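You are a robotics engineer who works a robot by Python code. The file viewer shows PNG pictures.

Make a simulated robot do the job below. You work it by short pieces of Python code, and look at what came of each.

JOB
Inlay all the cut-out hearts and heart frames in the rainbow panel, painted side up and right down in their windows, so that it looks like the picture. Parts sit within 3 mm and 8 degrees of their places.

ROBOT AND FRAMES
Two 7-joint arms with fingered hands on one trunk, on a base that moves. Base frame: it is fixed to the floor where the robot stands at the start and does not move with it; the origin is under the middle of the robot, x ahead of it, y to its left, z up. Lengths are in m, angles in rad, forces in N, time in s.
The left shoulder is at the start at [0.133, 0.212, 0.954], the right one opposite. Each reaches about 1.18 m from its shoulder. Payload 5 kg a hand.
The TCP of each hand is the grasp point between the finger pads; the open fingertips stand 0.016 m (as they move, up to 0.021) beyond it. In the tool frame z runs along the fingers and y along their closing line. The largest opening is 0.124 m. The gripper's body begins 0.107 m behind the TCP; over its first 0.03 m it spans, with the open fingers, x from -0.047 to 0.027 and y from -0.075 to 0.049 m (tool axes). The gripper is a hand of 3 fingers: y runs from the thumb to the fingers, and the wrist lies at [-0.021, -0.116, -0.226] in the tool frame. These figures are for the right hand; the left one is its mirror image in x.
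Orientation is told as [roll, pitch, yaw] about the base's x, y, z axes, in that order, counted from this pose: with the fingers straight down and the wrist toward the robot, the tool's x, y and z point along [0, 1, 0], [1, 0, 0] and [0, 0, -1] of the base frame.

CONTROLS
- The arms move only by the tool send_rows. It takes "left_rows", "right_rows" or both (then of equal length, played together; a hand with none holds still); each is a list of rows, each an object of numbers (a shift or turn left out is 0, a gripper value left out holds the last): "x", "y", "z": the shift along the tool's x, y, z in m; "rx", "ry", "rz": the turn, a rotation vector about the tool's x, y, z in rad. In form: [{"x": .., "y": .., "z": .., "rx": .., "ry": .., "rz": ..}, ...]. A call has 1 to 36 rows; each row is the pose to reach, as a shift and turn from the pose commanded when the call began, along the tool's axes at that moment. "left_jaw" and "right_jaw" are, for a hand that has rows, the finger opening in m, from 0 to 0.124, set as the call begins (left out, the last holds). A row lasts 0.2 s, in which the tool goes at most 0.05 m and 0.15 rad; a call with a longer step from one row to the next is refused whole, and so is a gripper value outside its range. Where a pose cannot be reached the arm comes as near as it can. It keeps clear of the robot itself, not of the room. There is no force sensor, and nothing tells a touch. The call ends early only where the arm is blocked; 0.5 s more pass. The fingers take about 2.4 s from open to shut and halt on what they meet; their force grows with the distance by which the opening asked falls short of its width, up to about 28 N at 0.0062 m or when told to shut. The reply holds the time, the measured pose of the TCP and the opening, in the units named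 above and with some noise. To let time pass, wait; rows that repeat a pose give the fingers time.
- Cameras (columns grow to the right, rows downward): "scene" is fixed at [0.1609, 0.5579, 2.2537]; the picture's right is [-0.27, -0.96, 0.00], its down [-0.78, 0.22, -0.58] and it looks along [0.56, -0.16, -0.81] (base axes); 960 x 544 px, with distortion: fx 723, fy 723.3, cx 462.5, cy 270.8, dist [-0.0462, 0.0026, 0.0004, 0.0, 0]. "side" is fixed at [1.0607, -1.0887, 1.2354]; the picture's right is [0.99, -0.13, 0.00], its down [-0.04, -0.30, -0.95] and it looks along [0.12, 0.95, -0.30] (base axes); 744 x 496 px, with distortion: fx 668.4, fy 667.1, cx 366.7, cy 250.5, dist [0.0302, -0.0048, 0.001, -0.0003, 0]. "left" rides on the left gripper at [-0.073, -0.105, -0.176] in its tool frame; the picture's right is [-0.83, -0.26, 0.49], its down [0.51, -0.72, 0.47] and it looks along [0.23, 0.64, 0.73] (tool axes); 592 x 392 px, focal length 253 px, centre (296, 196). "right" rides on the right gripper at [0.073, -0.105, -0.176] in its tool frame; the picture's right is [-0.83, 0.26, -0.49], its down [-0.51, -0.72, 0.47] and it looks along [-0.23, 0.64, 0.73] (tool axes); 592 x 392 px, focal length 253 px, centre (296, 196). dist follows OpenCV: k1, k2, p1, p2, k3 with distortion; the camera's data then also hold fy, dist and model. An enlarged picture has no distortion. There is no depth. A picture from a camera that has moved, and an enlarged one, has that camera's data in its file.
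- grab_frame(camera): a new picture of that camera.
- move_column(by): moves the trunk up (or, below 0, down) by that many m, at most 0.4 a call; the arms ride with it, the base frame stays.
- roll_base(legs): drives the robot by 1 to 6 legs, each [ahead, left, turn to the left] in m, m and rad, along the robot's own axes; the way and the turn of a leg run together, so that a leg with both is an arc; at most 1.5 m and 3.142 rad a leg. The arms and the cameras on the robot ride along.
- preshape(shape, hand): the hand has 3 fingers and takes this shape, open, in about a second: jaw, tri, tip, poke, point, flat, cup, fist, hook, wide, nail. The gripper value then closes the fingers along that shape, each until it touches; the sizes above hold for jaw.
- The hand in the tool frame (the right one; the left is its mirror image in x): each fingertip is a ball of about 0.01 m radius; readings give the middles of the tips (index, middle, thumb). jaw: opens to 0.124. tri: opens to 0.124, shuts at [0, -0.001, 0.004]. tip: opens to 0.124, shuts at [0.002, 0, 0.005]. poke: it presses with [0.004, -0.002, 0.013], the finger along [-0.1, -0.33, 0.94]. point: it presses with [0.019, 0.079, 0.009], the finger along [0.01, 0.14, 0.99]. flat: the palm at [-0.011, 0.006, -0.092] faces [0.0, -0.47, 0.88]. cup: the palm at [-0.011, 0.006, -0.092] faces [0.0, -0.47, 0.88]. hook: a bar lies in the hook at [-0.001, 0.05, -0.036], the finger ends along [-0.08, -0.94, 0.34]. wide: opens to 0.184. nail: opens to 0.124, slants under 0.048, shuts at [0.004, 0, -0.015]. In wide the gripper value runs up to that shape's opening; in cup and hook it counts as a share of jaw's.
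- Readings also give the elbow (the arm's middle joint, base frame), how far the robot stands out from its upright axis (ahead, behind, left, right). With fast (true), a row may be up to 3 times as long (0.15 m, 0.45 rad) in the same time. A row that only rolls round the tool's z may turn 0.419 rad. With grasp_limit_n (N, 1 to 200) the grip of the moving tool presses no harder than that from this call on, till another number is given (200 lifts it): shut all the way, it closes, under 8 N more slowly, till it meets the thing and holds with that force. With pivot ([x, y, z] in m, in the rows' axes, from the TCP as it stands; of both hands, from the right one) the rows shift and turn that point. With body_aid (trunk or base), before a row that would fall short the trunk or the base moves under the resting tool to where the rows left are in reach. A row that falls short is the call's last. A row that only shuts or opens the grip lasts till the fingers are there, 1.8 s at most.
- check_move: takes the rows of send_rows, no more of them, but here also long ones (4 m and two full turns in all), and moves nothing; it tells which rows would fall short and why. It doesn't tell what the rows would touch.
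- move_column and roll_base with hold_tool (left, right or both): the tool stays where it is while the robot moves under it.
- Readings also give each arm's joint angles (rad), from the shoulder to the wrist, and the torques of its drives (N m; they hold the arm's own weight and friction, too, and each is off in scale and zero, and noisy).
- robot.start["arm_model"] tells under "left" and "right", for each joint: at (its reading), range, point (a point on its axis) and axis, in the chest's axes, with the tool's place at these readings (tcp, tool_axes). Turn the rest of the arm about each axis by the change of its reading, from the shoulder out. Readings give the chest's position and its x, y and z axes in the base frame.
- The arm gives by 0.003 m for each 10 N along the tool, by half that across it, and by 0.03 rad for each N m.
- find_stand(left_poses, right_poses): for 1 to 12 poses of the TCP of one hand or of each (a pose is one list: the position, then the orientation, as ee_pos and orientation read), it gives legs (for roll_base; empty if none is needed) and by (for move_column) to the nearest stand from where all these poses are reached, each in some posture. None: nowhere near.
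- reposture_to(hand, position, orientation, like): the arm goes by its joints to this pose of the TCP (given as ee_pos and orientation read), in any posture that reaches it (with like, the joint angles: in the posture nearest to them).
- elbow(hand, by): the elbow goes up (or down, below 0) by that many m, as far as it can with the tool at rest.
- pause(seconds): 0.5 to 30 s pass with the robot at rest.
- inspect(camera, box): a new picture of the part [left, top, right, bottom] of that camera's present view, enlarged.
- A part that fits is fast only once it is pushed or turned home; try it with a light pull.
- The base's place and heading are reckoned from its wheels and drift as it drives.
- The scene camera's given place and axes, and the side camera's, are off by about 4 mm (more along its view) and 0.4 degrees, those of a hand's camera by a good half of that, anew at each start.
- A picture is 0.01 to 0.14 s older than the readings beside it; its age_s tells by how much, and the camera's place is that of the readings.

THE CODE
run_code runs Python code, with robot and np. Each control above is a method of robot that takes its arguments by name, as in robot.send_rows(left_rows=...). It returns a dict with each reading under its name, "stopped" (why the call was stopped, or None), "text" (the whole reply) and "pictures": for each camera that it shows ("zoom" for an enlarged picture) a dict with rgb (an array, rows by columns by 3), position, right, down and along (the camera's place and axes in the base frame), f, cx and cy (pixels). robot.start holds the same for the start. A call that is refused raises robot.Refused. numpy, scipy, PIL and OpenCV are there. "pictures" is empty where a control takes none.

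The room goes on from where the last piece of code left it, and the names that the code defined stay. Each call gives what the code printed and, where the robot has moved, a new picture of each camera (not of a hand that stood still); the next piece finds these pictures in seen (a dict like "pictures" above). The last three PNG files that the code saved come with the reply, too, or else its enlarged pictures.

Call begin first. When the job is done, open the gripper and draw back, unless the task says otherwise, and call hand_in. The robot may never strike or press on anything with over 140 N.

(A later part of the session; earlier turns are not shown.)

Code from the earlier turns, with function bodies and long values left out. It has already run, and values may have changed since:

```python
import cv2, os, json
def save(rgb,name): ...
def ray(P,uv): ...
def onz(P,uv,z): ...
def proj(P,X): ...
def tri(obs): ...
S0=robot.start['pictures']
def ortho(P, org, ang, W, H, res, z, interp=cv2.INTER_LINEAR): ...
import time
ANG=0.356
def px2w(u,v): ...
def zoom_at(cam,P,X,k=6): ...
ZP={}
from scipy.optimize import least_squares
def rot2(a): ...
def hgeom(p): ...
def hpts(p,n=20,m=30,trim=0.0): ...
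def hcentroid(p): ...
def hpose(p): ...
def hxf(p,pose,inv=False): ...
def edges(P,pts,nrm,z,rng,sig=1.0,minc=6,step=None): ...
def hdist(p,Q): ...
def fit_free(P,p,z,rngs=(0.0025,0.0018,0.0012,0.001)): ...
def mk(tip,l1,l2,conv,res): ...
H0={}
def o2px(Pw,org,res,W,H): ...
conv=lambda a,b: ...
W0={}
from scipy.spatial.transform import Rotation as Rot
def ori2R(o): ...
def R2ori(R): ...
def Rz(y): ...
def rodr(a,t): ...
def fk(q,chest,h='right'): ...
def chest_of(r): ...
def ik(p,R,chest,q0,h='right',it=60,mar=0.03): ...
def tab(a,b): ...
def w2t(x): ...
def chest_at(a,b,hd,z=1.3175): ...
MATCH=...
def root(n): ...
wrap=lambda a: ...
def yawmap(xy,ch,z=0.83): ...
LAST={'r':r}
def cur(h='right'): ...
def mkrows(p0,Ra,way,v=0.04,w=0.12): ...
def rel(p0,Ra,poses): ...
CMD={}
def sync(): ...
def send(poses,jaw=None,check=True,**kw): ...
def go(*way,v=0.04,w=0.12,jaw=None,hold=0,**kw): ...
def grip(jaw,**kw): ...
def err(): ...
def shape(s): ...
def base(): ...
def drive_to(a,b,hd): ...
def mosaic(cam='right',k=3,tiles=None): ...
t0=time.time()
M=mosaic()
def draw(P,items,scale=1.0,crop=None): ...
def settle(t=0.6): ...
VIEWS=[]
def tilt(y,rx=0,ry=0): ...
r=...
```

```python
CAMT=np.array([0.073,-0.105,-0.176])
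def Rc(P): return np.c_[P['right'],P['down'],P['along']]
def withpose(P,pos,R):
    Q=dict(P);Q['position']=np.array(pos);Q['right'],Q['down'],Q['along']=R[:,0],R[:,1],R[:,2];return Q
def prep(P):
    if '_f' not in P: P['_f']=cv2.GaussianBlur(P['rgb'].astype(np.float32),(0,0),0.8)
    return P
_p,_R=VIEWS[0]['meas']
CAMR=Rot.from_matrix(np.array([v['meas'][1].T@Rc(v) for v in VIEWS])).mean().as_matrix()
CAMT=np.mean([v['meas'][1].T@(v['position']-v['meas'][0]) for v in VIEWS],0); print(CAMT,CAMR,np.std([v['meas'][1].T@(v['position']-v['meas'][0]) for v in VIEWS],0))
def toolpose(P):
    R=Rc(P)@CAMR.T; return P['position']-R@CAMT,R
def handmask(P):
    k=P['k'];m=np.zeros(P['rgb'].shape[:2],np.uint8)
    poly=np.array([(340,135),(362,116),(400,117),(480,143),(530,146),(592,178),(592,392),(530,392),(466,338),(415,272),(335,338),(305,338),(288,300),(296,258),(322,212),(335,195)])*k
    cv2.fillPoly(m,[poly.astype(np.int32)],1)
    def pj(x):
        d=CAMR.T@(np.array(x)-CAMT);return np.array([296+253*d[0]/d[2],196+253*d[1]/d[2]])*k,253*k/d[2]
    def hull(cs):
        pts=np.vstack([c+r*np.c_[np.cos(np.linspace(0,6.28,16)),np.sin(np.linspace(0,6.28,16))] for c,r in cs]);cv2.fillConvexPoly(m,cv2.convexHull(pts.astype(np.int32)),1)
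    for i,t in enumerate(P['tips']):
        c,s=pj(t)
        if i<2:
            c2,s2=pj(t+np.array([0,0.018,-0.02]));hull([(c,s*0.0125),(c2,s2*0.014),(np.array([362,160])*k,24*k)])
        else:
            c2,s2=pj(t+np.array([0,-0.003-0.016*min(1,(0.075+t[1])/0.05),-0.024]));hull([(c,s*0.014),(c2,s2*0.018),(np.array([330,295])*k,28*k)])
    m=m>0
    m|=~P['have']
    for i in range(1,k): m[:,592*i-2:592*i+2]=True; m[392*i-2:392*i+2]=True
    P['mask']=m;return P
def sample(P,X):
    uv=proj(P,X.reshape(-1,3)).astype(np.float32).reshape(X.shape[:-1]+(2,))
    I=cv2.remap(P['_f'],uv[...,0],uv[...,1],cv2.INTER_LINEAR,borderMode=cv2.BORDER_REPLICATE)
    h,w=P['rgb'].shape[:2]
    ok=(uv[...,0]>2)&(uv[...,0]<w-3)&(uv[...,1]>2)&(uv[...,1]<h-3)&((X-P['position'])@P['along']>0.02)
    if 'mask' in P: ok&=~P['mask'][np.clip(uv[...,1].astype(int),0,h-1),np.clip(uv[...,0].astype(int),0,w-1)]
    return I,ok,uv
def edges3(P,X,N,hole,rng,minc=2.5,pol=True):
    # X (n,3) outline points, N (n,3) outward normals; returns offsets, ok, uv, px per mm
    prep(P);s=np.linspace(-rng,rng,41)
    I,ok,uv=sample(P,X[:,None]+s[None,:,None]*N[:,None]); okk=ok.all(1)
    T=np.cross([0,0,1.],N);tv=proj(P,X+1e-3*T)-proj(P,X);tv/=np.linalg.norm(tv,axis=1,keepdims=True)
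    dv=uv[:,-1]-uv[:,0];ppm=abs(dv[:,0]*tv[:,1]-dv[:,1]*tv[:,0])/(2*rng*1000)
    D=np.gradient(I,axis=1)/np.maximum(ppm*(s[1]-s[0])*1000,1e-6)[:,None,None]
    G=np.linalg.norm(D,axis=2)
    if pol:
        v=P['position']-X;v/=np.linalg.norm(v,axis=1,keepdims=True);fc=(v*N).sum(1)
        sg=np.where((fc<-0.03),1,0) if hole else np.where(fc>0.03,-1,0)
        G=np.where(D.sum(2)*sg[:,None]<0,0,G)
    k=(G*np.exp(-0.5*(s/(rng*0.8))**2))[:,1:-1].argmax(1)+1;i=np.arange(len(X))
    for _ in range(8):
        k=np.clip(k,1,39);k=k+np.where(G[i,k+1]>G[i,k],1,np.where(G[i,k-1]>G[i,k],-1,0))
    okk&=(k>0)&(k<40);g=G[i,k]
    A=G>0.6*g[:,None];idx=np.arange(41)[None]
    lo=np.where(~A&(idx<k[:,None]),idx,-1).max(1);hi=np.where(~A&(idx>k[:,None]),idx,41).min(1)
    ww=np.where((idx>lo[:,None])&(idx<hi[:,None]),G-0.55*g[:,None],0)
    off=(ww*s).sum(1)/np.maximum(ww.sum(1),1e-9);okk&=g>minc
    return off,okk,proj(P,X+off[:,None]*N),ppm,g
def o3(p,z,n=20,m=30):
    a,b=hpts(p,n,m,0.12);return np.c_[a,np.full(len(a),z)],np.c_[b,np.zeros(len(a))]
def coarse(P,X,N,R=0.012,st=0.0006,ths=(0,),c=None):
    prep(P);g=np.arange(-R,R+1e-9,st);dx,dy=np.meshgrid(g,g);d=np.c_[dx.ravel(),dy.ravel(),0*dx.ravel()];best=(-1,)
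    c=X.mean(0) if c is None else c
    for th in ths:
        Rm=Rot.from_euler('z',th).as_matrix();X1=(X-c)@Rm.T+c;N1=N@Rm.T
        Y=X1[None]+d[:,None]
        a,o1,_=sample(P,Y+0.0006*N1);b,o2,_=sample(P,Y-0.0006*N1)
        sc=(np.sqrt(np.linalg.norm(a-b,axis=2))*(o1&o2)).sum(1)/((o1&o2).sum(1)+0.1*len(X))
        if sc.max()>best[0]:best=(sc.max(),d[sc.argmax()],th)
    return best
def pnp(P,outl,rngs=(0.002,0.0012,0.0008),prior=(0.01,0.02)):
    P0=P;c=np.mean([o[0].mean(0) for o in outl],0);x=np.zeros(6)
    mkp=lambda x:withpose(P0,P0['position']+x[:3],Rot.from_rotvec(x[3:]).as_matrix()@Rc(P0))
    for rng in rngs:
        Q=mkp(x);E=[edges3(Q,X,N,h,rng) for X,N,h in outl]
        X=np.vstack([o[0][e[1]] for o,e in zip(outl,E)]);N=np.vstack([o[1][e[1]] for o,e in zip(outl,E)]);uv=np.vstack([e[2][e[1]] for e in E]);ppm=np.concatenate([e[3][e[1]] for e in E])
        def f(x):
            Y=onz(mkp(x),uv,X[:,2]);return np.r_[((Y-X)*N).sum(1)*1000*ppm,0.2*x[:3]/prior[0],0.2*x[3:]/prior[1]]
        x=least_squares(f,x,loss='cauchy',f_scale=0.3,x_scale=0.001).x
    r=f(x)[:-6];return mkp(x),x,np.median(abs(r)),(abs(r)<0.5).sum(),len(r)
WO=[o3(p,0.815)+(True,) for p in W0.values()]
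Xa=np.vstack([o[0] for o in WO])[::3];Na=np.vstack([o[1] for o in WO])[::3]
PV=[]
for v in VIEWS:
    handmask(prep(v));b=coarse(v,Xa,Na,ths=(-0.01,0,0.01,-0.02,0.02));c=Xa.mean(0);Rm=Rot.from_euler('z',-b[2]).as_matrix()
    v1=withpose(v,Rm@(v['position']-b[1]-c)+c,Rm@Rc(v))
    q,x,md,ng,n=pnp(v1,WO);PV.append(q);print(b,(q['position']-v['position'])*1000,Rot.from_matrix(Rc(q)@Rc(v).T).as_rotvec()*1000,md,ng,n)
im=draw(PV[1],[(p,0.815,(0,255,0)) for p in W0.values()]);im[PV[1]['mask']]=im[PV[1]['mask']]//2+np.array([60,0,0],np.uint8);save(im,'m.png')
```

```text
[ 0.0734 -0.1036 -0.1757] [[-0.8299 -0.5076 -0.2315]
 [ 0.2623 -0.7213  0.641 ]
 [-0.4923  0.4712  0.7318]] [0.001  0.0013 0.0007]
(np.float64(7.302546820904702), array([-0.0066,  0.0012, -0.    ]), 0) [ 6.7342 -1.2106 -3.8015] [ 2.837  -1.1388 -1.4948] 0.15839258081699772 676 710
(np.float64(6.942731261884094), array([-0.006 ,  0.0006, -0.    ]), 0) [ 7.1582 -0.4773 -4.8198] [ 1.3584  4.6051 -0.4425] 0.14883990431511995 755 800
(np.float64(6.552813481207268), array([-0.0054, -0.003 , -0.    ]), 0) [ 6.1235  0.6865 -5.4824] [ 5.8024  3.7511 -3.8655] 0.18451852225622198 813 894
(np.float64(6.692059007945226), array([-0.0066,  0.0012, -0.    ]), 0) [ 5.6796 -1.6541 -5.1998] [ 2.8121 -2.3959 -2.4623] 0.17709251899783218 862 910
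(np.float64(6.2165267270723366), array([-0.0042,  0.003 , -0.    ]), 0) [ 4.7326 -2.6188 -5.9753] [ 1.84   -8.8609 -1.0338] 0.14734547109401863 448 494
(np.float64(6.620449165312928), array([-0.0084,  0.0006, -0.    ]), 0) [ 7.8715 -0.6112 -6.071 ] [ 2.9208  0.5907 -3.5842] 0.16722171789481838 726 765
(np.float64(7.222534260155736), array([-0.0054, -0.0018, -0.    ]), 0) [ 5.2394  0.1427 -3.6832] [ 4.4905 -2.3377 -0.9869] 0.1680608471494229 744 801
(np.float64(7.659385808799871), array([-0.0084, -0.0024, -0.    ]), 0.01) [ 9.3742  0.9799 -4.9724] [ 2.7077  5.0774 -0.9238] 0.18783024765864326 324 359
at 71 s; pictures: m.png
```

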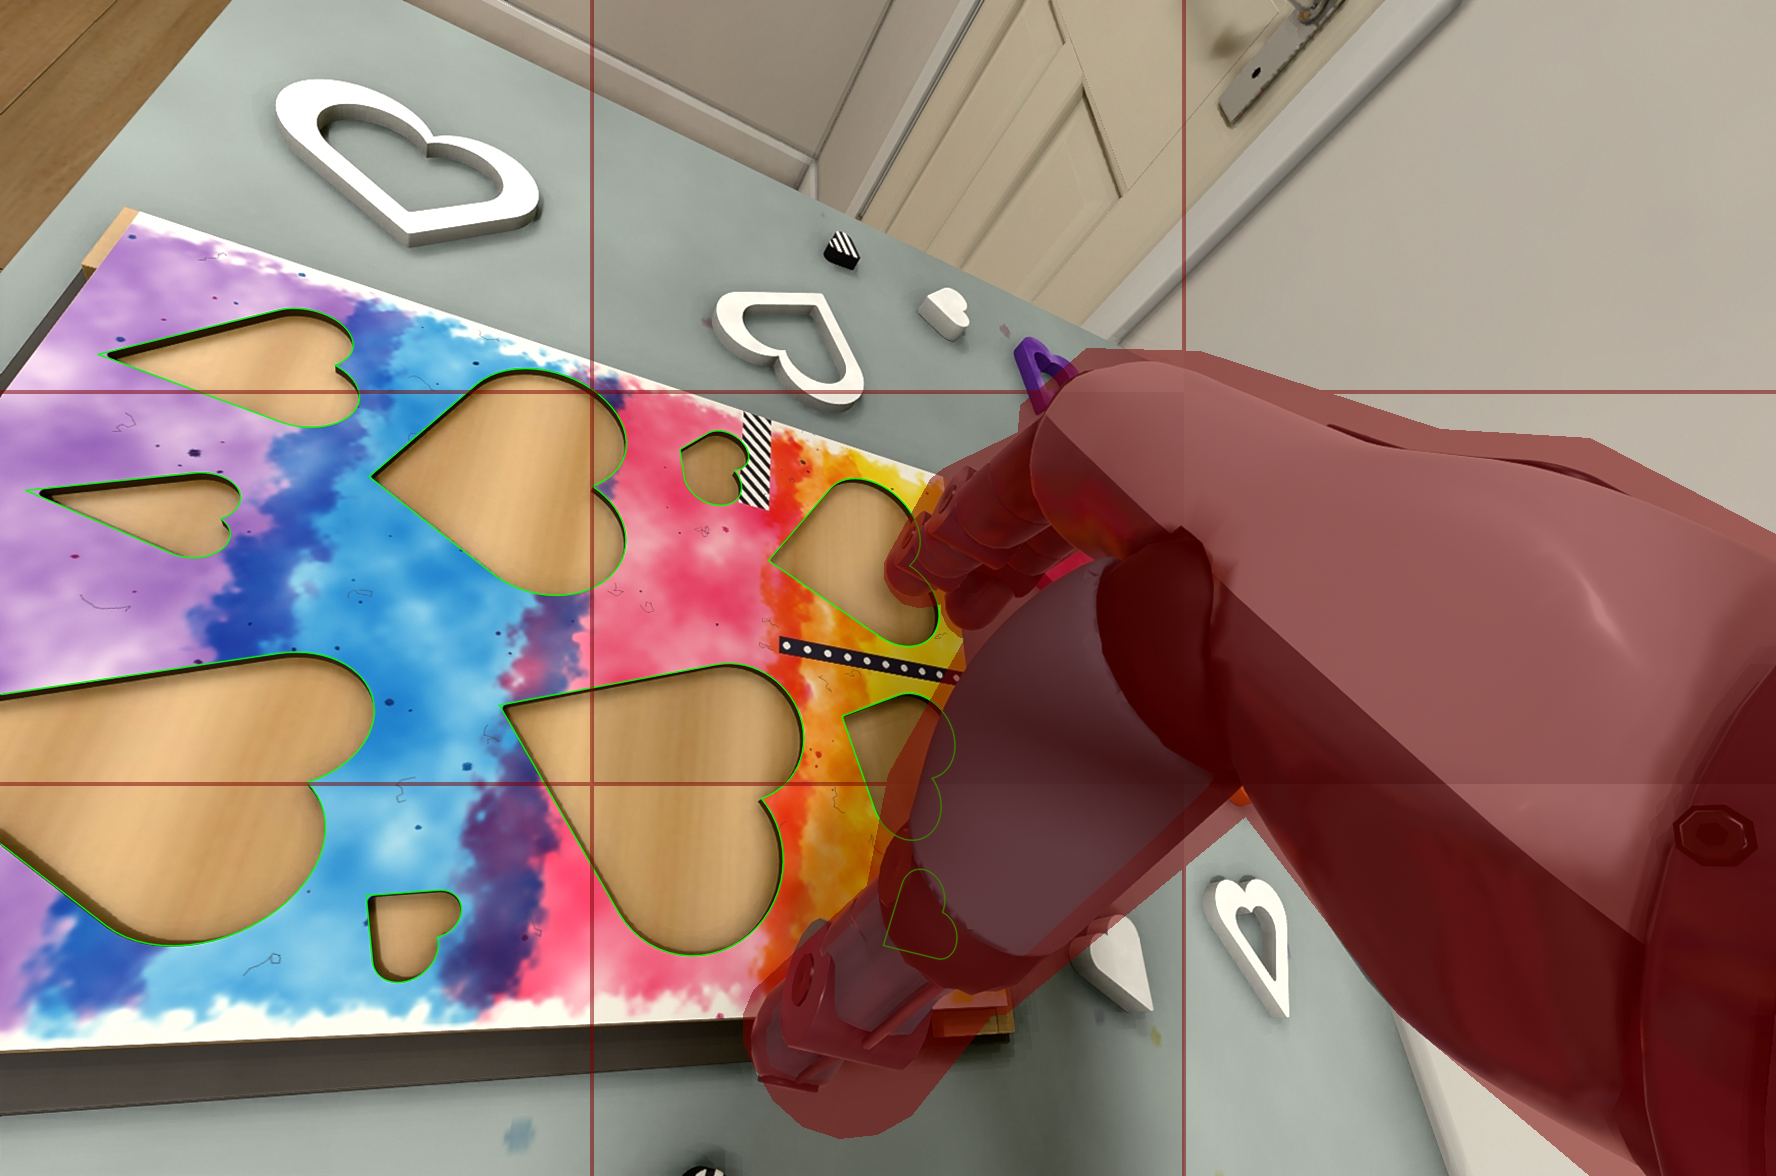

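```python
SC0=S0['scene']
def slide(p,z0,z1,C=SC0['position']):
    s=(C[2]-z1)/(C[2]-z0);q=np.array(p,float)
    for i in (0,2,5): q[i:i+2]=C[:2]+(q[i:i+2]-C[:2])*s
    q[4]*=s;q[7]*=s;return q
ZH={}
for n in H0:
    if n.startswith('st'): continue
    zs=np.arange(0.795,0.820,0.0002);sc=[]
    for z in zs:
        t=0;cnt=0
        for j,p in enumerate(H0[n]):
            X,N=o3(slide(p,0.805,z),z)
            for v in PV:
                a,o1,_=sample(v,X+0.0005*N);b,o2,_=sample(v,X-0.0005*N);t+=(np.sqrt(np.linalg.norm(a-b,axis=1))*(o1&o2)).sum();cnt+=(o1&o2).sum()
        sc.append(t/(cnt+10))
    if cnt>50: ZH[n]=zs[np.argmax(sc)];print(n,round(ZH[n],4),round(max(sc),1),cnt)
```

```text
Traceback (most recent call last):
  File "code18", line 16, in <module>
    a,o1,_=sample(v,X+0.0005*N);b,o2,_=sample(v,X-0.0005*N);t+=(np.sqrt(np.linalg.norm(a-b,axis=1))*(o1&o2)).sum();cnt+=(o1&o2).sum()
                                                                ~~~~~~~~~~~~~~~~~~~~~~~~~~~~~~~~~~~^^~~~~~~
ValueError: operands could not be broadcast together with shapes (100,3) (100,)
at 71 s; pictures: none, as the robot has not moved
```

```python
def sample(P,X):
    uv=proj(P,X.reshape(-1,3)).astype(np.float32).reshape(X.shape[:-1]+(2,))
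    u2=uv if uv.ndim==3 else uv[None]
    I=cv2.remap(P['_f'],np.ascontiguousarray(u2[...,0]),np.ascontiguousarray(u2[...,1]),cv2.INTER_LINEAR,borderMode=cv2.BORDER_REPLICATE).reshape(X.shape[:-1]+(3,))
    h,w=P['rgb'].shape[:2]
    ok=(uv[...,0]>2)&(uv[...,0]<w-3)&(uv[...,1]>2)&(uv[...,1]<h-3)&((X-P['position'])@P['along']>0.02)
    if 'mask' in P: ok&=~P['mask'][np.clip(uv[...,1].astype(int),0,h-1),np.clip(uv[...,0].astype(int),0,w-1)]
    return I,ok,uv
ZH={}
for n in H0:
    if n.startswith('st'): continue
    zs=np.arange(0.795,0.820,0.0002);sc=[]
    for z in zs:
        t=0;cnt=0
        for j,p in enumerate(H0[n]):
            X,N=o3(slide(p,0.805,z),z)
            for v in PV:
                a,o1,_=sample(v,X+0.0005*N);b,o2,_=sample(v,X-0.0005*N);t+=(np.sqrt(np.linalg.norm(a-b,axis=1))*(o1&o2)).sum();cnt+=(o1&o2).sum()
        sc.append(t/(cnt+10))
    if cnt>50: ZH[n]=zs[np.argmax(sc)];print(n,round(ZH[n],4),round(max(sc),1),cnt)
```

```text
wh1 0.809 8.0 281
purple 0.806 6.0 657
wh2 0.809 8.7 400
Fa 0.8032 11.7 1099
Fb 0.8032 11.7 561
pink 0.806 8.0 1083
orange 0.8064 7.3 500
Fteal 0.8034 10.5 950
wh3 0.8092 11.1 461
wh4 0.8108 7.9 156
blue 0.8072 7.3 395
teal 0.8066 6.9 132
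Fc 0.8042 9.9 465
at 71 s; pictures: none, as the robot has not moved
```

```python
from scipy.sparse import lil_matrix
TH={n:(0.008 if n[0]=='F' else 0.014 if n[:2]=='wh' else 0.011) for n in H0}
ZT0=0.7952
OUT=[]  # name, idx, p, class
for n,p in W0.items(): OUT.append([n,0,p.copy(),0])
for n in H0:
    if n.startswith('st'): continue
    for j,p in enumerate(H0[n]): OUT.append([n,j,slide(p,0.805,ZT0+TH[n]),{0.008:1,0.011:2,0.014:3}[TH[n]]])
zc=np.array([0.815,ZT0+0.008,ZT0+0.011,ZT0+0.014])
def collect(OUT,zc,PVs,SCp,rng):
    obs=[]
    for k,(n,j,p,c) in enumerate(OUT):
        X,N=o3(p,zc[c]);hole=(c==0 or j==1)
        for vi,v in enumerate(PVs+[withpose(ZP[n],*SCp)]):
            off,ok,uv,ppm,g=edges3(v,X,N,hole,rng)
            ok&=ppm>0.8
            if ok.sum()>8: obs.append((k,vi,np.where(ok)[0],np.c_[(uv[ok,0]-v['cx'])/v['f'],(uv[ok,1]-v['cy'])/v['f'],np.ones(ok.sum())],ppm[ok]))
    return obs
def BA(OUT,zc,PVs,SCp,rng,use='cam'):
    obs=collect(OUT,zc,PVs,SCp,rng);nv=len(PVs);no=len(OUT)
    P0=[(v['position'],Rc(v)) for v in PVs]+[SCp]
    rep=[toolpose(v) if use=='cam' else v['meas'] for v in VIEWS]
    iz=8*no;ic=iz+4;ih=ic+6*(nv+1)
    x0=np.r_[np.concatenate([o[2] for o in OUT]),zc,np.zeros(6*(nv+1)),np.zeros(6),0,0]
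    def cams(x): return [(P0[i][0]+x[ic+6*i:ic+6*i+3],Rot.from_rotvec(x[ic+6*i+3:ic+6*i+6]).as_matrix()@P0[i][1]) for i in range(nv+1)]
    def f(x):
        C=cams(x);hp=[hpts(x[8*k:8*k+8],20,30,0.12) for k in range(no)];r=[]
        for k,vi,idx,d,ppm in obs:
            dd=d@C[vi][1].T
            if vi<nv: dd=(d+[x[-2],x[-1],0])@C[vi][1].T
            t=(x[iz+OUT[k][3]]-C[vi][0][2])/dd[:,2];Y=C[vi][0][:2]+dd[:,:2]*t[:,None]
            e=((Y-hp[k][0][idx])*hp[k][1][idx]).sum(1)*1000*ppm
            r.append(np.sign(e)*0.4*np.sqrt(np.log1p((e/0.4)**2)))
        he=x[ih:ih+6]
        for i in range(nv):
            Rt=C[i][1]@(Rot.from_rotvec(he[3:]).as_matrix()@CAMR).T;pt=C[i][0]-Rt@(CAMT+he[:3])
            r.append(np.r_[(pt-rep[i][0])/0.0005,Rot.from_matrix(Rt@rep[i][1].T).as_rotvec()/0.002]*0.5)
        r.append(np.r_[he[:3]/0.003,he[3:]/0.005,x[-2:]/0.001]*0.5)
        return np.concatenate(r)
    m=len(f(x0));Sp=lil_matrix((m,len(x0)),dtype=int);a=0
    for k,vi,idx,d,ppm in obs:
        b=a+len(idx);Sp[a:b,8*k:8*k+8]=1;Sp[a:b,iz+OUT[k][3]]=1;Sp[a:b,ic+6*vi:ic+6*vi+6]=1;Sp[a:b,-2:]=1;a=b
    for i in range(nv): Sp[a:a+6,ic+6*i:ic+6*i+6]=1;Sp[a:a+6,ih:ih+6]=1;a+=6
    Sp[a:,ih:]=1
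    from scipy.optimize._numdiff import approx_derivative,group_columns
    Sp=Sp.tocsr();grp=group_columns(Sp);x=x0.copy()
    for it in range(8):
        J=approx_derivative(f,x,method='2-point',abs_step=1e-7,sparsity=(Sp,grp));r=f(x)
        Hs=(J.T@J).toarray();dx=-np.linalg.solve(Hs+1e-9*np.diag(np.diag(Hs))+1e-3*np.eye(len(x)),J.T@r);x+=dx
    r=f(x);print('med',np.median(abs(r)),'pose res',(r[m-8-6*nv:m-8].reshape(nv,6)*2*np.r_[[0.5]*3,[2]*3]).round(2),'he',x[ih:]*1000,'z',x[iz:ic])
    C=cams(x)
    return [[o[0],o[1],x[8*k:8*k+8].copy(),o[3]] for k,o in enumerate(OUT)],x[iz:ic].copy(),[withpose(v,*C[i]) for i,v in enumerate(PVs)],C[-1],x[ih:]
t0=time.time()
B1=BA(OUT,zc,PV,(SC0['position'],Rot.from_matrix(Rc(SC0)).as_matrix()),0.0015);print(time.time()-t0)
B2=BA(*B1[:4],0.0008)
B3=BA(*B1[:4],0.0008,use='meas')
print(B2[3][0]-SC0['position'],Rot.from_matrix(B2[3][1]@Rc(SC0).T).as_rotvec())
```

```text
med 0.087355769250234 pose res [[ 1.04 -0.63  1.01 -0.87 -1.99 -0.18]
 [ 0.26 -0.96 -0.11 -1.23 -0.32  0.31]
 [ 0.2   0.15 -0.17  0.38  0.38 -1.23]
 [-0.82 -0.01 -0.14  0.65  0.54 -0.17]
 [ 0.39 -0.28 -0.37 -0.06 -0.7   0.46]
 [ 0.5   1.01 -0.61  0.37 -0.86 -0.96]
 [-0.25  0.11  1.15 -0.5   0.35 -0.72]
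 [-0.92  1.03 -0.56  1.23  1.13  0.07]] he [-1.4906  1.5813 -0.4722 -4.0401  4.6185  4.8739  0.5088  0.6978] z [0.8222 0.8104 0.8133 0.8163]
2.6475021839141846
med 0.0934270638872659 pose res [[ 1.07 -0.65  1.   -0.76 -2.05 -0.19]
 [ 0.26 -0.95 -0.1  -1.13 -0.41  0.28]
 [ 0.22  0.16 -0.16  0.27  0.33 -1.21]
 [-0.79 -0.01 -0.14  0.61  0.58 -0.14]
 [ 0.41 -0.27 -0.37 -0.03 -0.61  0.45]
 [ 0.47  1.   -0.61  0.43 -1.06 -0.98]
 [-0.18  0.09  1.12 -0.39  0.62 -0.72]
 [-0.99  1.08 -0.55  1.07  1.13  0.  ]] he [-1.5695  1.592  -0.4015 -4.0563  4.6868  4.7845  0.4041  0.5073] z [0.8223 0.8105 0.8134 0.8164]
med 0.09339634807413252 pose res [[ 1.2   0.9   0.97  1.    0.97 -0.59]
 [ 0.06  0.12  0.75  0.32  1.64  2.45]
 [ 0.06 -0.66  0.15  1.34 -1.39  0.32]
 [ 0.01 -0.05 -0.69 -1.18  0.1   0.05]
 [-0.51  0.81  0.38  0.8   0.66 -0.35]
 [-0.22 -0.59 -0.27 -0.07  2.32 -0.37]
 [ 0.29 -0.1  -0.51 -0.8  -0.99  0.36]
 [-0.43  0.02 -0.57  1.43 -1.72  0.15]] he [-2.011   1.2905  1.6703 -3.9878  3.7116 -0.5893  0.4045  0.5006] z [0.8209 0.8092 0.8121 0.815 ]
[0.0042 0.0012 0.0004] [ 0.0017  0.0022 -0.0039]
at 71 s; pictures: none, as the robot has not moved
```

```python
_m=[v['meas'] for v in VIEWS]
for v in VIEWS: v['meas0']=v['meas']; v['meas']=v['cmd']
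B4=BA(*B1[:4],0.0008,use='meas')
for v in VIEWS: v['meas']=v['meas0']
# average of camera-reported and measured pose as reference
for v in VIEWS:
    a=toolpose(v);b=v['meas0'];v['meas']=((a[0]+b[0]+v['cmd'][0])/3,Rot.from_matrix(np.array([a[1],b[1],v['cmd'][1]])).mean().as_matrix())
B5=BA(*B1[:4],0.0008,use='meas')
for o in B5[0]: print(o[0],o[1],(hxf(o[2],hpose(o[2]),True)*1000).round(2))
```

```text
med 0.09351155620885751 pose res [[-0.06 -0.08  0.78  0.55  0.03  3.83]
 [ 0.8  -0.09 -0.22 -3.54 -1.31  2.89]
 [-0.66 -0.35  0.73  1.81 -2.34 -2.63]
 [ 0.5   0.25 -0.09  2.48  0.19 -0.66]
 [-0.59  0.52  0.51  1.19  2.41  1.07]
 [ 0.35  0.36 -0.39  2.21 -0.66 -1.49]
 [ 0.92 -0.39  0.51  0.07 -0.62  0.11]
 [-0.8   0.23 -1.62 -0.14 -3.35 -3.6 ]] he [-1.5095  0.3457  0.4666 -5.7959  2.7186  1.4321  0.3922  0.5053] z [0.8209 0.8091 0.812  0.8149]
med 0.09342855618036594 pose res [[ 0.74  0.06  0.92  0.26 -0.35  1.02]
 [ 0.37 -0.31  0.15 -1.45 -0.03  1.87]
 [-0.13 -0.29  0.24  1.14 -1.13 -1.17]
 [-0.09  0.06 -0.3   0.64  0.29 -0.25]
 [-0.23  0.36  0.17  0.65  0.82  0.39]
 [ 0.2   0.26 -0.43  0.86  0.2  -0.95]
 [ 0.34 -0.13  0.38 -0.37 -0.33 -0.08]
 [-0.74  0.44 -0.91  0.79 -1.31 -1.15]] he [-1.6972  1.0766  0.5779 -4.6137  3.7066  1.8784  0.4002  0.5044] z [0.8214 0.8096 0.8125 0.8154]
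Wy 0 [-50.52  -3.67   9.17 -22.48  22.96   8.29  18.62  26.35]
Wo 0 [-31.07  -1.08   7.67 -15.38  15.78   1.62  12.3   18.46]
Ws3 0 [-19.38  -1.93   3.53  -7.94   7.99   3.63   6.2    9.63]
Wp 0 [-63.56   3.75  12.55 -21.56  29.52  12.42  25.05  26.24]
Ws4 0 [-16.29   1.55   0.37  -8.26  12.71   2.64  10.76  10.89]
Wb 0 [-50.04  -5.22   4.08 -25.54  27.     9.1   21.74  29.82]
Ws1 0 [-14.6    1.47   2.67  -4.59   7.31   2.64   5.91   6.07]
Wt 0 [-40.61   0.79   8.43 -11.01  15.31  11.29  12.58  13.66]
Ws2 0 [-28.2   -0.42   8.62  -6.99   7.84   7.19   6.2    8.74]
Wv 0 [-61.4    2.34  13.4  -16.17  23.13  17.04  19.28  19.78]
wh1 0 [-19.79  -2.08   1.61 -10.17  10.64   3.64   8.64  11.77]
purple 0 [-42.18   1.62   9.27 -11.32  15.79  11.85  13.45  13.48]
purple 1 [-25.05   0.93   5.36  -6.45   9.56   6.82   7.71   8.21]
wh2 0 [-19.95  -1.4    3.63  -8.96   9.06   3.34   7.48  10.34]
Fa 0 [-49.85  -3.66   9.17 -22.5   22.51   8.29  18.62  25.9 ]
Fa 1 [-35.58  -2.55   6.38 -15.7   16.23   5.85  13.05  18.56]
Fb 0 [-49.41  -5.09   4.06 -25.53  26.57   9.14  21.74  29.35]
Fb 1 [-35.21  -3.65   2.84 -17.84  19.04   6.39  15.23  20.98]
pink 0 [-43.9    2.6    8.77 -15.07  20.31   8.62  17.51  18.04]
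pink 1 [-25.9    1.5    5.02  -8.63  12.1    5.01  10.02  10.79]
orange 0 [-16.34  -0.67   4.24  -8.35   8.26   0.73   6.59   9.79]
Fteal 0 [-39.75   0.86   8.28 -10.97  14.91  11.26  12.57  13.21]
Fteal 1 [-22.17   0.41   4.54  -5.94   8.44   6.08   6.79   7.54]
wh3 0 [-24.18   0.96   5.27  -6.43   9.1    6.79   7.7    7.73]
wh4 0 [-25.07   1.4    5.06  -8.69  11.57   4.83   9.96  10.39]
blue 0 [-34.58  -3.65   2.87 -17.88  18.51   6.38  15.13  20.55]
blue 1 [-20.45  -2.14   1.55 -10.2   11.14   3.7    8.75  12.22]
teal 0 [-21.48   0.41   4.6   -6.07   7.95   6.04   6.82   7.15]
Fc 0 [-60.51   2.34  13.33 -16.18  22.67  16.91  19.23  19.37]
Fc 1 [-42.99   1.64   9.31 -11.33  16.27  11.92  13.52  13.9 ]
yellow 0 [-34.87  -2.56   6.42 -15.74  15.71   5.83  13.03  18.08]
yellow 1 [-20.69  -1.43   3.64  -8.98   9.53   3.37   7.52  10.82]
Forange 0 [-30.43  -1.12   7.74 -15.36  15.36   1.57  12.34  18.  ]
Forange 1 [-17.07  -0.54   4.08  -8.3    8.79   0.86   6.6   10.25]
Fd 0 [-62.82   3.69  12.53 -21.55  29.05  12.36  25.02  25.82]
Fd 1 [-44.73   2.63   8.78 -15.09  20.79   8.75  17.54  18.49]
at 71 s; pictures: none, as the robot has not moved
```

```python
OUTb,zcb,PVb,SCP,he=B5
CAMT_rep,CAMR_rep=CAMT.copy(),CAMR.copy()
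CAMT=CAMT+he[:3];CAMR=Rot.from_rotvec(he[3:6]).as_matrix()@CAMR
ZPAN=zcb[0];ZTAB=zcb[1]-0.008;ZFLOOR=ZPAN-0.004
MOD={}
for n,j,p,c in OUTb:
    if j==0:
        ps=hpose(p);MOD[n]=dict(outer=hxf(p,ps,True),hole=None,pos=np.r_[ps[:2],zcb[c]],R=Rot.from_euler('z',ps[2]).as_matrix(),th=TH.get(n,0.004),win=(c==0),placed=False,_ps=ps)
    else: MOD[n]['hole']=hxf(p,MOD[n]['_ps'],True)
def shrink(p,d):
    q=p.copy();P,N=hpts(p);n1,n2=N[0],N[-1];q[:2]+=np.linalg.solve(np.array([n1,n2]),[-d,-d]);q[4]-=d;q[7]-=d;return q
def scene_zoom(X,k=6): return prep(withpose(zoom_at('scene',SC0,X,k),*SCP))
def yaw_of(R): return np.arctan2(R[1,0],R[0,0])
def feats(m,bottom=False):
    # local features: list of (X,N,hole,isbottom)
    F=[]
    X,N=o3(m['outer'],0.0);F.append((X,N,m['win'],False))
    if m['hole'] is not None: X2,N2=o3(m['hole'],0.0);F.append((X2,N2,True,False))
    if bottom and not m['win']: F.append((X-[0,0,m['th']],N,False,True))
    return F
def occluded(P,X,names,skip=None):
    # ray from X to the camera passes through a listed prism?
    bad=np.zeros(len(X),bool);d=P['position']-X
    for n in names:
        m=MOD[n]
        if n==skip or m['win']: continue
        if np.linalg.norm(X[:,:2]-m['pos'][:2],axis=1).min()>0.11: continue
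        if '_ras' not in m:
            im=np.zeros((400,400),np.uint8);cv2.fillPoly(im,[(hpts(m['outer'])[0]/0.0004+200).astype(np.int32)],1)
            if m['hole'] is not None: cv2.fillPoly(im,[(hpts(m['hole'])[0]/0.0004+200).astype(np.int32)],0)
            m['_ras']=cv2.dilate(im,np.ones((7,7),np.uint8))>0
        Xl=(X-m['pos'])@m['R'];dl=d@m['R']
        for zz in np.linspace(-m['th'],0,6):
            t=(zz-Xl[:,2])/dl[:,2];Y=Xl[:,:2]+dl[:,:2]*t[:,None];ij=np.clip((Y/0.0004+200).astype(int),0,399)
            bad|=m['_ras'][ij[:,1],ij[:,0]]&(t>-1e-4)
    return bad
def fitpart(n,views,rngs=(0.002,0.0012,0.0008),sig=(1,1,1,1,1,1),bottom=None,occ=None,upd=True,prior=None):
    # sig: prior sigmas x,y,z,rx,ry,rz about the starting (or given) pose
    m=MOD[n];bottom=n.startswith('st') if bottom is None else bottom
    p0,Ra=(m['pos'].copy(),m['R'].copy()) if prior is None else prior
    x=np.r_[m['pos']-p0,Rot.from_matrix(m['R']@Ra.T).as_rotvec()];F=feats(m,bottom);sig=np.array(sig,float)
    occ=[k for k in MOD if not MOD[k]['win']] if occ is None else occ
    def pose(x): return p0+x[:3],Rot.from_rotvec(x[3:]).as_matrix()@Ra
    for rng in rngs:
        p,R=pose(x);L=[];NN=[];D=[];C=[];W=[];VI=[]
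        for vi,v in enumerate(views):
            for X,N,h,b in F:
                Xw,Nw=X@R.T+p,N@R.T
                off,ok,uv,ppm,g=edges3(v,Xw,Nw,h,rng,pol=not b)
                if b:
                    dv=v['position']-Xw;ok&=(dv*Nw).sum(1)/np.linalg.norm(dv,axis=1)>0.12
                ok&=~occluded(v,Xw,occ,n)
                if ok.any(): L.append(X[ok]);NN.append(N[ok]);D.append(ray(v,uv[ok]));C.append(np.tile(v['position'],(ok.sum(),1)));W.append(ppm[ok]*(0.5 if b else 1));VI.append(np.full(ok.sum(),vi))
        if not L: return None
        L,NN,D,C,W,VI=[np.concatenate(a) for a in (L,NN,D,C,W,VI)]
        def f(x):
            p,R=pose(x);Cl=(C-p)@R;Dl=D@R;t=(L[:,2]-Cl[:,2])/Dl[:,2]
            e=((Cl+Dl*t[:,None]-L)*NN).sum(1)*1000*W
            return np.r_[np.sign(e)*0.4*np.sqrt(np.log1p((e/0.4)**2)),0.6*x/sig]
        s=least_squares(f,x,x_scale=[1e-3]*3+[0.02]*3);x=s.x
    r=f(x)[:-6];p,R=pose(x)
    if upd: m['pos'],m['R']=p,R
    cov=np.linalg.inv(s.jac.T@s.jac)*0.36
    return dict(pos=p,R=R,x=x,good=[(int((abs(r[VI==i])<0.35).sum()),int((VI==i).sum())) for i in range(len(views))],sd=np.sqrt(np.diag(cov))*1000)
def coarsepart(n,v,R=0.004,ths=np.radians(np.arange(-8,8.1,2)),bottom=False):
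    m=MOD[n];F=feats(m,bottom);X=np.vstack([f[0] for f in F])@m['R'].T+m['pos'];N=np.vstack([f[1] for f in F])@m['R'].T
    if bottom:
        isb=np.concatenate([np.full(len(f[0]),f[3]) for f in F]);dv=v['position']-X;k=~isb|((dv*N).sum(1)>0.05*np.linalg.norm(dv,axis=1));X,N=X[k],N[k]
    b=coarse(v,X[::2],N[::2],R,0.0004,ths,m['pos']);m['pos']=m['pos']+b[1];m['R']=Rot.from_euler('z',b[2]).as_matrix()@m['R'];return b
def drawm(v,names,col=(0,255,0),im=None,bottom=False):
    im=v['rgb'].copy() if im is None else im
    for n in names:
        m=MOD[n]
        for p,z in [(m['outer'],0),(m['hole'],0)]+([(m['outer'],-m['th'])] if bottom else []):
            if p is None: continue
            a=hpts(p)[0];X=np.c_[a,np.full(len(a),z)]@m['R'].T+m['pos']
            if ((X-v['position'])@v['along']).min()<0.02: continue
            cv2.polylines(im,[(proj(v,X)*16).astype(np.int32)],True,col,1,cv2.LINE_AA,4)
    return im
def crop(im,v,X,hw=260,hh=200):
    c=proj(v,X)[0].astype(int);pad=cv2.copyMakeBorder(im,hh,hh,hw,hw,cv2.BORDER_CONSTANT);c=np.clip(c,0,[im.shape[1],im.shape[0]]);return pad[c[1]:c[1]+2*hh,c[0]:c[0]+2*hw]
FLAT=(1,1,1e-5,1e-5,1e-5,1)
tiles=[]
for n in ['st1','st2','st3','st4']:
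    w=MOD[MATCH[n]];v=prep(withpose(ZP[n],*SCP));ps=hpose(H0[n][0])
    X=onz(v,proj(ZP[n],np.r_[ps[:2],0.805]),ZTAB+0.011)[0]
    MOD[n]=dict(outer=shrink(w['outer'],0.00046),hole=None,pos=X,R=Rot.from_euler('z',ps[2]).as_matrix(),th=0.011,win=False,placed=False)
    coarsepart(n,v,0.002,np.radians(np.arange(-20,20.1,2)),True);q=fitpart(n,[v],(0.001,0.0008),FLAT);print(n,q['good'],q['sd'])
    tiles.append(cv2.resize(crop(drawm(v,[n],bottom=True),v,X,70,70),None,fx=3,fy=3,interpolation=cv2.INTER_CUBIC))
save(np.hstack(tiles),'st.png')
LT=[(i,j) for i in (0,1) for j in (0,1,2)]
def look(tiles=LT):
    v=mosaic(tiles=tiles);v['cx']-=0.3;v['cy']-=0.38
    Rr=Rc(v)@CAMR_rep.T;pr=v['position']-Rr@CAMT_rep
    p=(pr+v['meas'][0])/2;R=Rot.from_matrix(np.array([Rr,v['meas'][1]])).mean().as_matrix()
    v=withpose(v,p+R@CAMT,R@CAMR);v['rep']=(p,R);return handmask(prep(v))
def refs(v,skip=()):
    o=[];occ=[k for k in MOD if not MOD[k]['win']]
    for n,m in MOD.items():
        if n in skip or not(m['win'] or m['placed']): continue
        for X,N,h,b in feats(m):
            Xw,Nw=X@m['R'].T+m['pos'],N@m['R'].T;k=~occluded(v,Xw,occ,n)
            if k.sum()>3:o.append((Xw[k],Nw[k],h))
    return o
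def locate(v,skip=(),R=0.004):
    o=refs(v,skip);X=np.vstack([a[0] for a in o])[::3];N=np.vstack([a[1] for a in o])[::3]
    b=coarse(v,X,N,R,0.0005);v1=withpose(v,v['position']-b[1],Rc(v))
    q,x,md,ng,n=pnp(v1,o,(0.0015,0.001,0.0007),prior=(0.003,0.006));q['fit']=(round(md,2),ng,n);return q
p0=np.r_[tab(0.25,0.36),0.865];R1=tilt(1.3)
go((p0+[0,0,0.05],R1),(p0,R1));settle()
for d in [(0,0,0),(0.3,0,0),(0.6,0,0),(0.9,0,0),(0.6,0,0),(0.3,0,0),(0.3,0.3,0),(0.3,0.6,0),(0.3,0.6,-1),(0.3,0.6,-2),(0.3,0.6,-5),(0.3,0.3,-5),(0,0,0)]:
    go((p0+np.array(d)/1000,R1));settle(0.5);v=locate(look());p,R=toolpose(v)
    print(d,((p-p0)*1000).round(2),(Rot.from_matrix(R@R1.T).as_rotvec()*1000).round(1),'rep',((v['rep'][0]-p0)*1000).round(1),v['fit'])
```

```text
st1 [(66, 141)] [0.052  0.0421 0.01   0.01   0.01   7.9682]
st2 [(79, 143)] [0.0783 0.0521 0.01   0.01   0.01   5.3194]
st3 [(66, 134)] [0.0692 0.0579 0.01   0.01   0.01   7.5842]
st4 [(85, 134)] [0.066  0.0748 0.01   0.01   0.01   8.398 ]
(0, 0, 0) [ 0.71 -0.62  0.99] [-2.8  3.4  1.1] rep [ 0.7 -0.2  0.4] (np.float64(0.09), np.int64(649), 662)
(0.3, 0, 0) [ 0.67 -0.61  0.98] [-2.9  3.5  1.1] rep [ 0.7 -0.2  0.3] (np.float64(0.09), np.int64(650), 661)
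(0.6, 0, 0) [ 0.67 -0.6   0.98] [-2.8  3.4  1.1] rep [ 0.7 -0.2  0.4] (np.float64(0.09), np.int64(647), 661)
(0.9, 0, 0) [ 1.61 -0.85  0.98] [-3.   3.5  1.1] rep [ 1.2 -0.6  0.7] (np.float64(0.09), np.int64(644), 660)
(0.6, 0, 0) [ 0.68 -0.64  0.93] [-3.   3.5  1.1] rep [ 0.7 -0.5  1.2] (np.float64(0.09), np.int64(652), 661)
(0.3, 0, 0) [ 0.66 -0.62  0.95] [-2.8  3.5  1.1] rep [ 0.7 -0.5  1.2] (np.float64(0.09), np.int64(649), 661)
(0.3, 0.3, 0) [ 0.68 -0.64  0.95] [-2.9  3.5  1.1] rep [ 0.7 -0.5  1.2] (np.float64(0.09), np.int64(650), 661)
(0.3, 0.6, 0) [0.93 0.36 0.97] [-3.1  3.5  1.1] rep [0.2 0.7 0.2] (np.float64(0.09), np.int64(646), 658)
(0.3, 0.6, -1) [ 0.94  0.34 -0.05] [-2.9  3.4  1.1] rep [ 0.9  0.2 -0.8] (np.float64(0.09), np.int64(647), 658)
(0.3, 0.6, -2) [ 0.94  0.38 -1.03] [-2.8  3.4  1.1] rep [ 1.2  0.6 -0.9] (np.float64(0.09), np.int64(643), 654)
(0.3, 0.6, -5) [ 0.94  0.42 -3.99] [-2.9  3.5  1.2] rep [ 0.2  0.3 -4.1] (np.float64(0.09), np.int64(636), 649)
(0.3, 0.3, -5) [ 0.7  -0.58 -4.01] [-3.   3.5  1.1] rep [-0.3 -0.3 -4.4] (np.float64(0.09), np.int64(641), 650)
(0, 0, 0) [ 0.86 -0.71  0.89] [-3.   3.5  1. ] rep [-0.1 -0.5  0.9] (np.float64(0.1), np.int64(645), 659)
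at 86 s; pictures: scene, right, side, st.png
```

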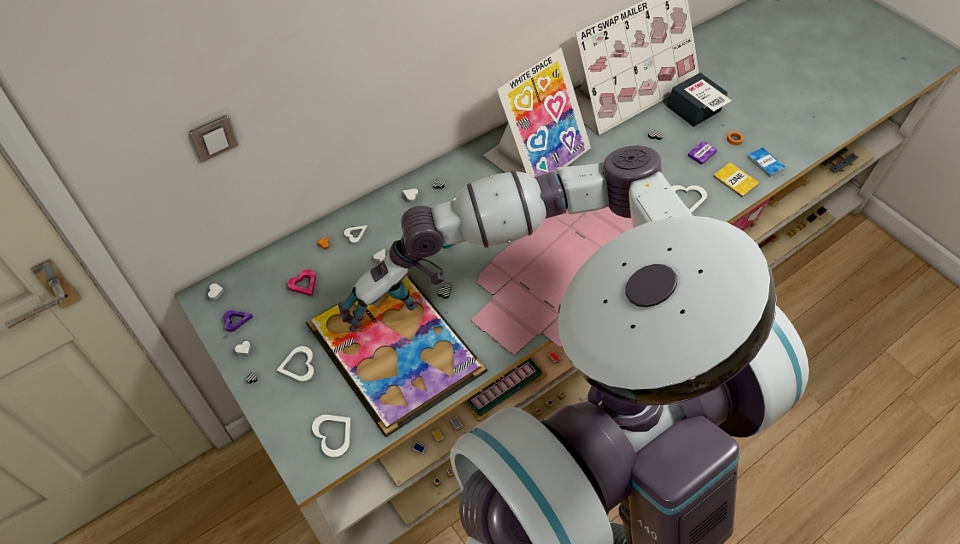

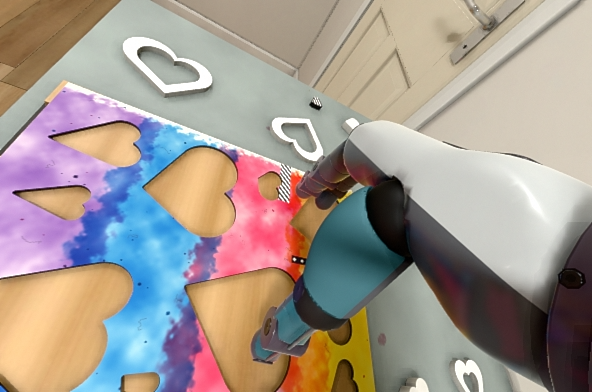

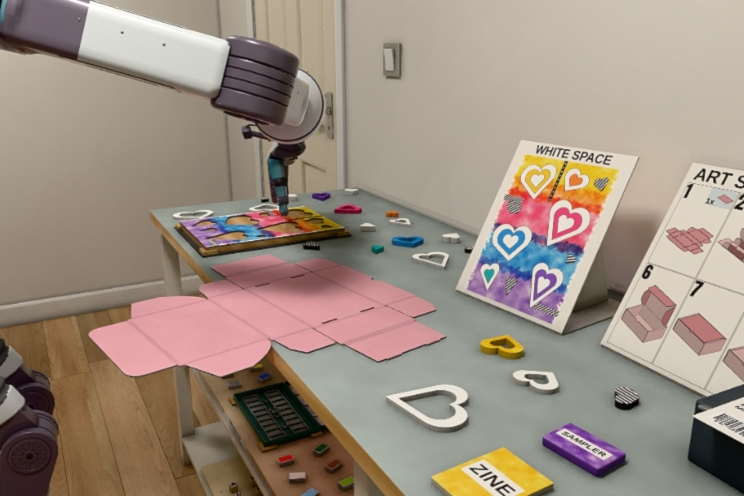

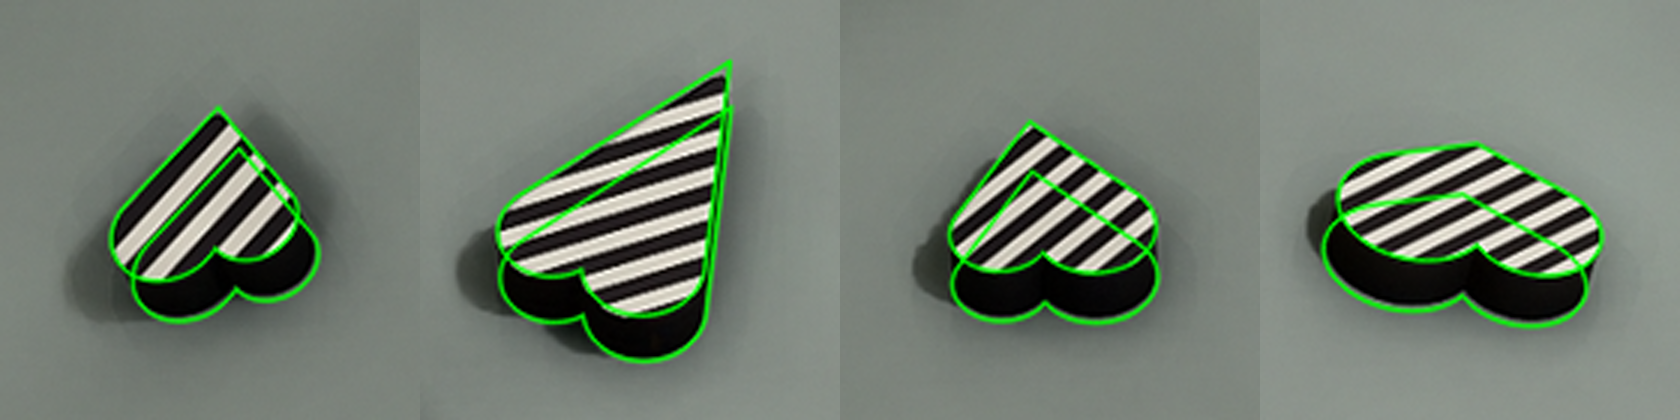

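```python
LT2=[(0,1),(1,1),(0,2)]
DATA=[]
def probe(d,rv=(0,0,0)):
    R=Rot.from_rotvec(np.array(rv)/1000).as_matrix()@R1
    go((p0+np.array(d)/1000,R),check=False);settle(0.5);v=locate(look(LT2));p,Rm=toolpose(v)
    a=((p-p0)*1000);b=Rot.from_matrix(Rm@R1.T).as_rotvec()*1000;DATA.append((d,rv,a,b));print(d,rv,a.round(2),b.round(1))
for x in (1.2,1.8,2.4,3.0,4.0,6.0): probe((x,0,0))
for zz in (0.3,0.6,0.9,1.3,1.6): probe((0,0,zz))
for a in (2,4,6,8,11,14,18): probe((0,0,0),(0,0,a))
for a in (3,6,9,12): probe((0,0,0),(a,0,0))
for a in (3,6,9,12): probe((0,0,0),(0,a,0))
probe((0,0,0))
```

```text
(1.2, 0, 0) (0, 0, 0) [ 1.81 -0.99  0.88] [-2.9  3.5  1. ]
(1.8, 0, 0) (0, 0, 0) [ 1.84 -1.02  0.9 ] [-2.7  3.4  0.9]
(2.4, 0, 0) (0, 0, 0) [ 3.   -0.3   0.92] [-2.9  3.4  1.1]
(3.0, 0, 0) (0, 0, 0) [ 3.07 -0.33  0.92] [-3.   3.3  0.9]
(4.0, 0, 0) (0, 0, 0) [ 4.36 -0.7   0.91] [-2.9  3.4  0.9]
(6.0, 0, 0) (0, 0, 0) [ 6.48 -0.26  0.9 ] [-2.9  3.4  1.1]
(0, 0, 0.3) (0, 0, 0) [ 0.48 -0.76  0.89] [-2.8  3.2  0.8]
(0, 0, 0.6) (0, 0, 0) [ 0.3  -0.75  0.88] [-2.9  3.3  1. ]
(0, 0, 0.9) (0, 0, 0) [ 0.36 -0.79  1.85] [-3.   3.3  0.9]
(0, 0, 1.3) (0, 0, 0) [ 0.35 -0.79  1.84] [-2.8  3.3  0.9]
(0, 0, 1.6) (0, 0, 0) [ 0.33 -0.78  1.85] [-2.9  3.3  0.9]
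(0, 0, 0) (0, 0, 2) [ 0.34 -0.78  0.84] [-2.9  3.3  1. ]
(0, 0, 0) (0, 0, 4) [ 0.37 -0.79  0.86] [-2.8  3.3  0.9]
(0, 0, 0) (0, 0, 6) [ 0.36 -0.8   0.83] [-2.8  3.4  0.9]
(0, 0, 0) (0, 0, 8) [ 0.45 -0.56  0.99] [1.1 1.9 5.2]
(0, 0, 0) (0, 0, 11) [ 0.42 -0.49  0.99] [1.1 1.9 5.2]
(0, 0, 0) (0, 0, 14) [ 0.39 -0.52  1.  ] [ 1.2  1.9 14.1]
(0, 0, 0) (0, 0, 18) [ 0.43 -0.49  1.  ] [ 1.3  1.9 13.9]
(0, 0, 0) (3, 0, 0) [ 0.58 -0.45  1.03] [1.  1.7 0.8]
(0, 0, 0) (6, 0, 0) [ 0.64 -0.22  1.04] [ 9.6 -0.5  0.8]
(0, 0, 0) (9, 0, 0) [ 0.65 -0.29  1.07] [ 9.6 -0.8  0.8]
(0, 0, 0) (12, 0, 0) [ 0.66 -0.28  1.06] [ 9.5 -0.7  0.8]
(0, 0, 0) (0, 3, 0) [ 0.62 -0.52  1.06] [0.9 1.5 0.8]
(0, 0, 0) (0, 6, 0) [ 0.6  -0.46  1.04] [1.1 1.7 0.8]
(0, 0, 0) (0, 9, 0) [ 0.37 -0.41  1.08] [ 3.4 10.2  0.7]
(0, 0, 0) (0, 12, 0) [ 0.43 -0.44  1.08] [ 3.4 10.   0.7]
(0, 0, 0) (0, 0, 0) [ 0.71 -0.52  1.1 ] [1.  1.4 0.7]
at 110 s; pictures: scene, side, 453_zoom.png, 454_zoom.png, 455_zoom.png
```

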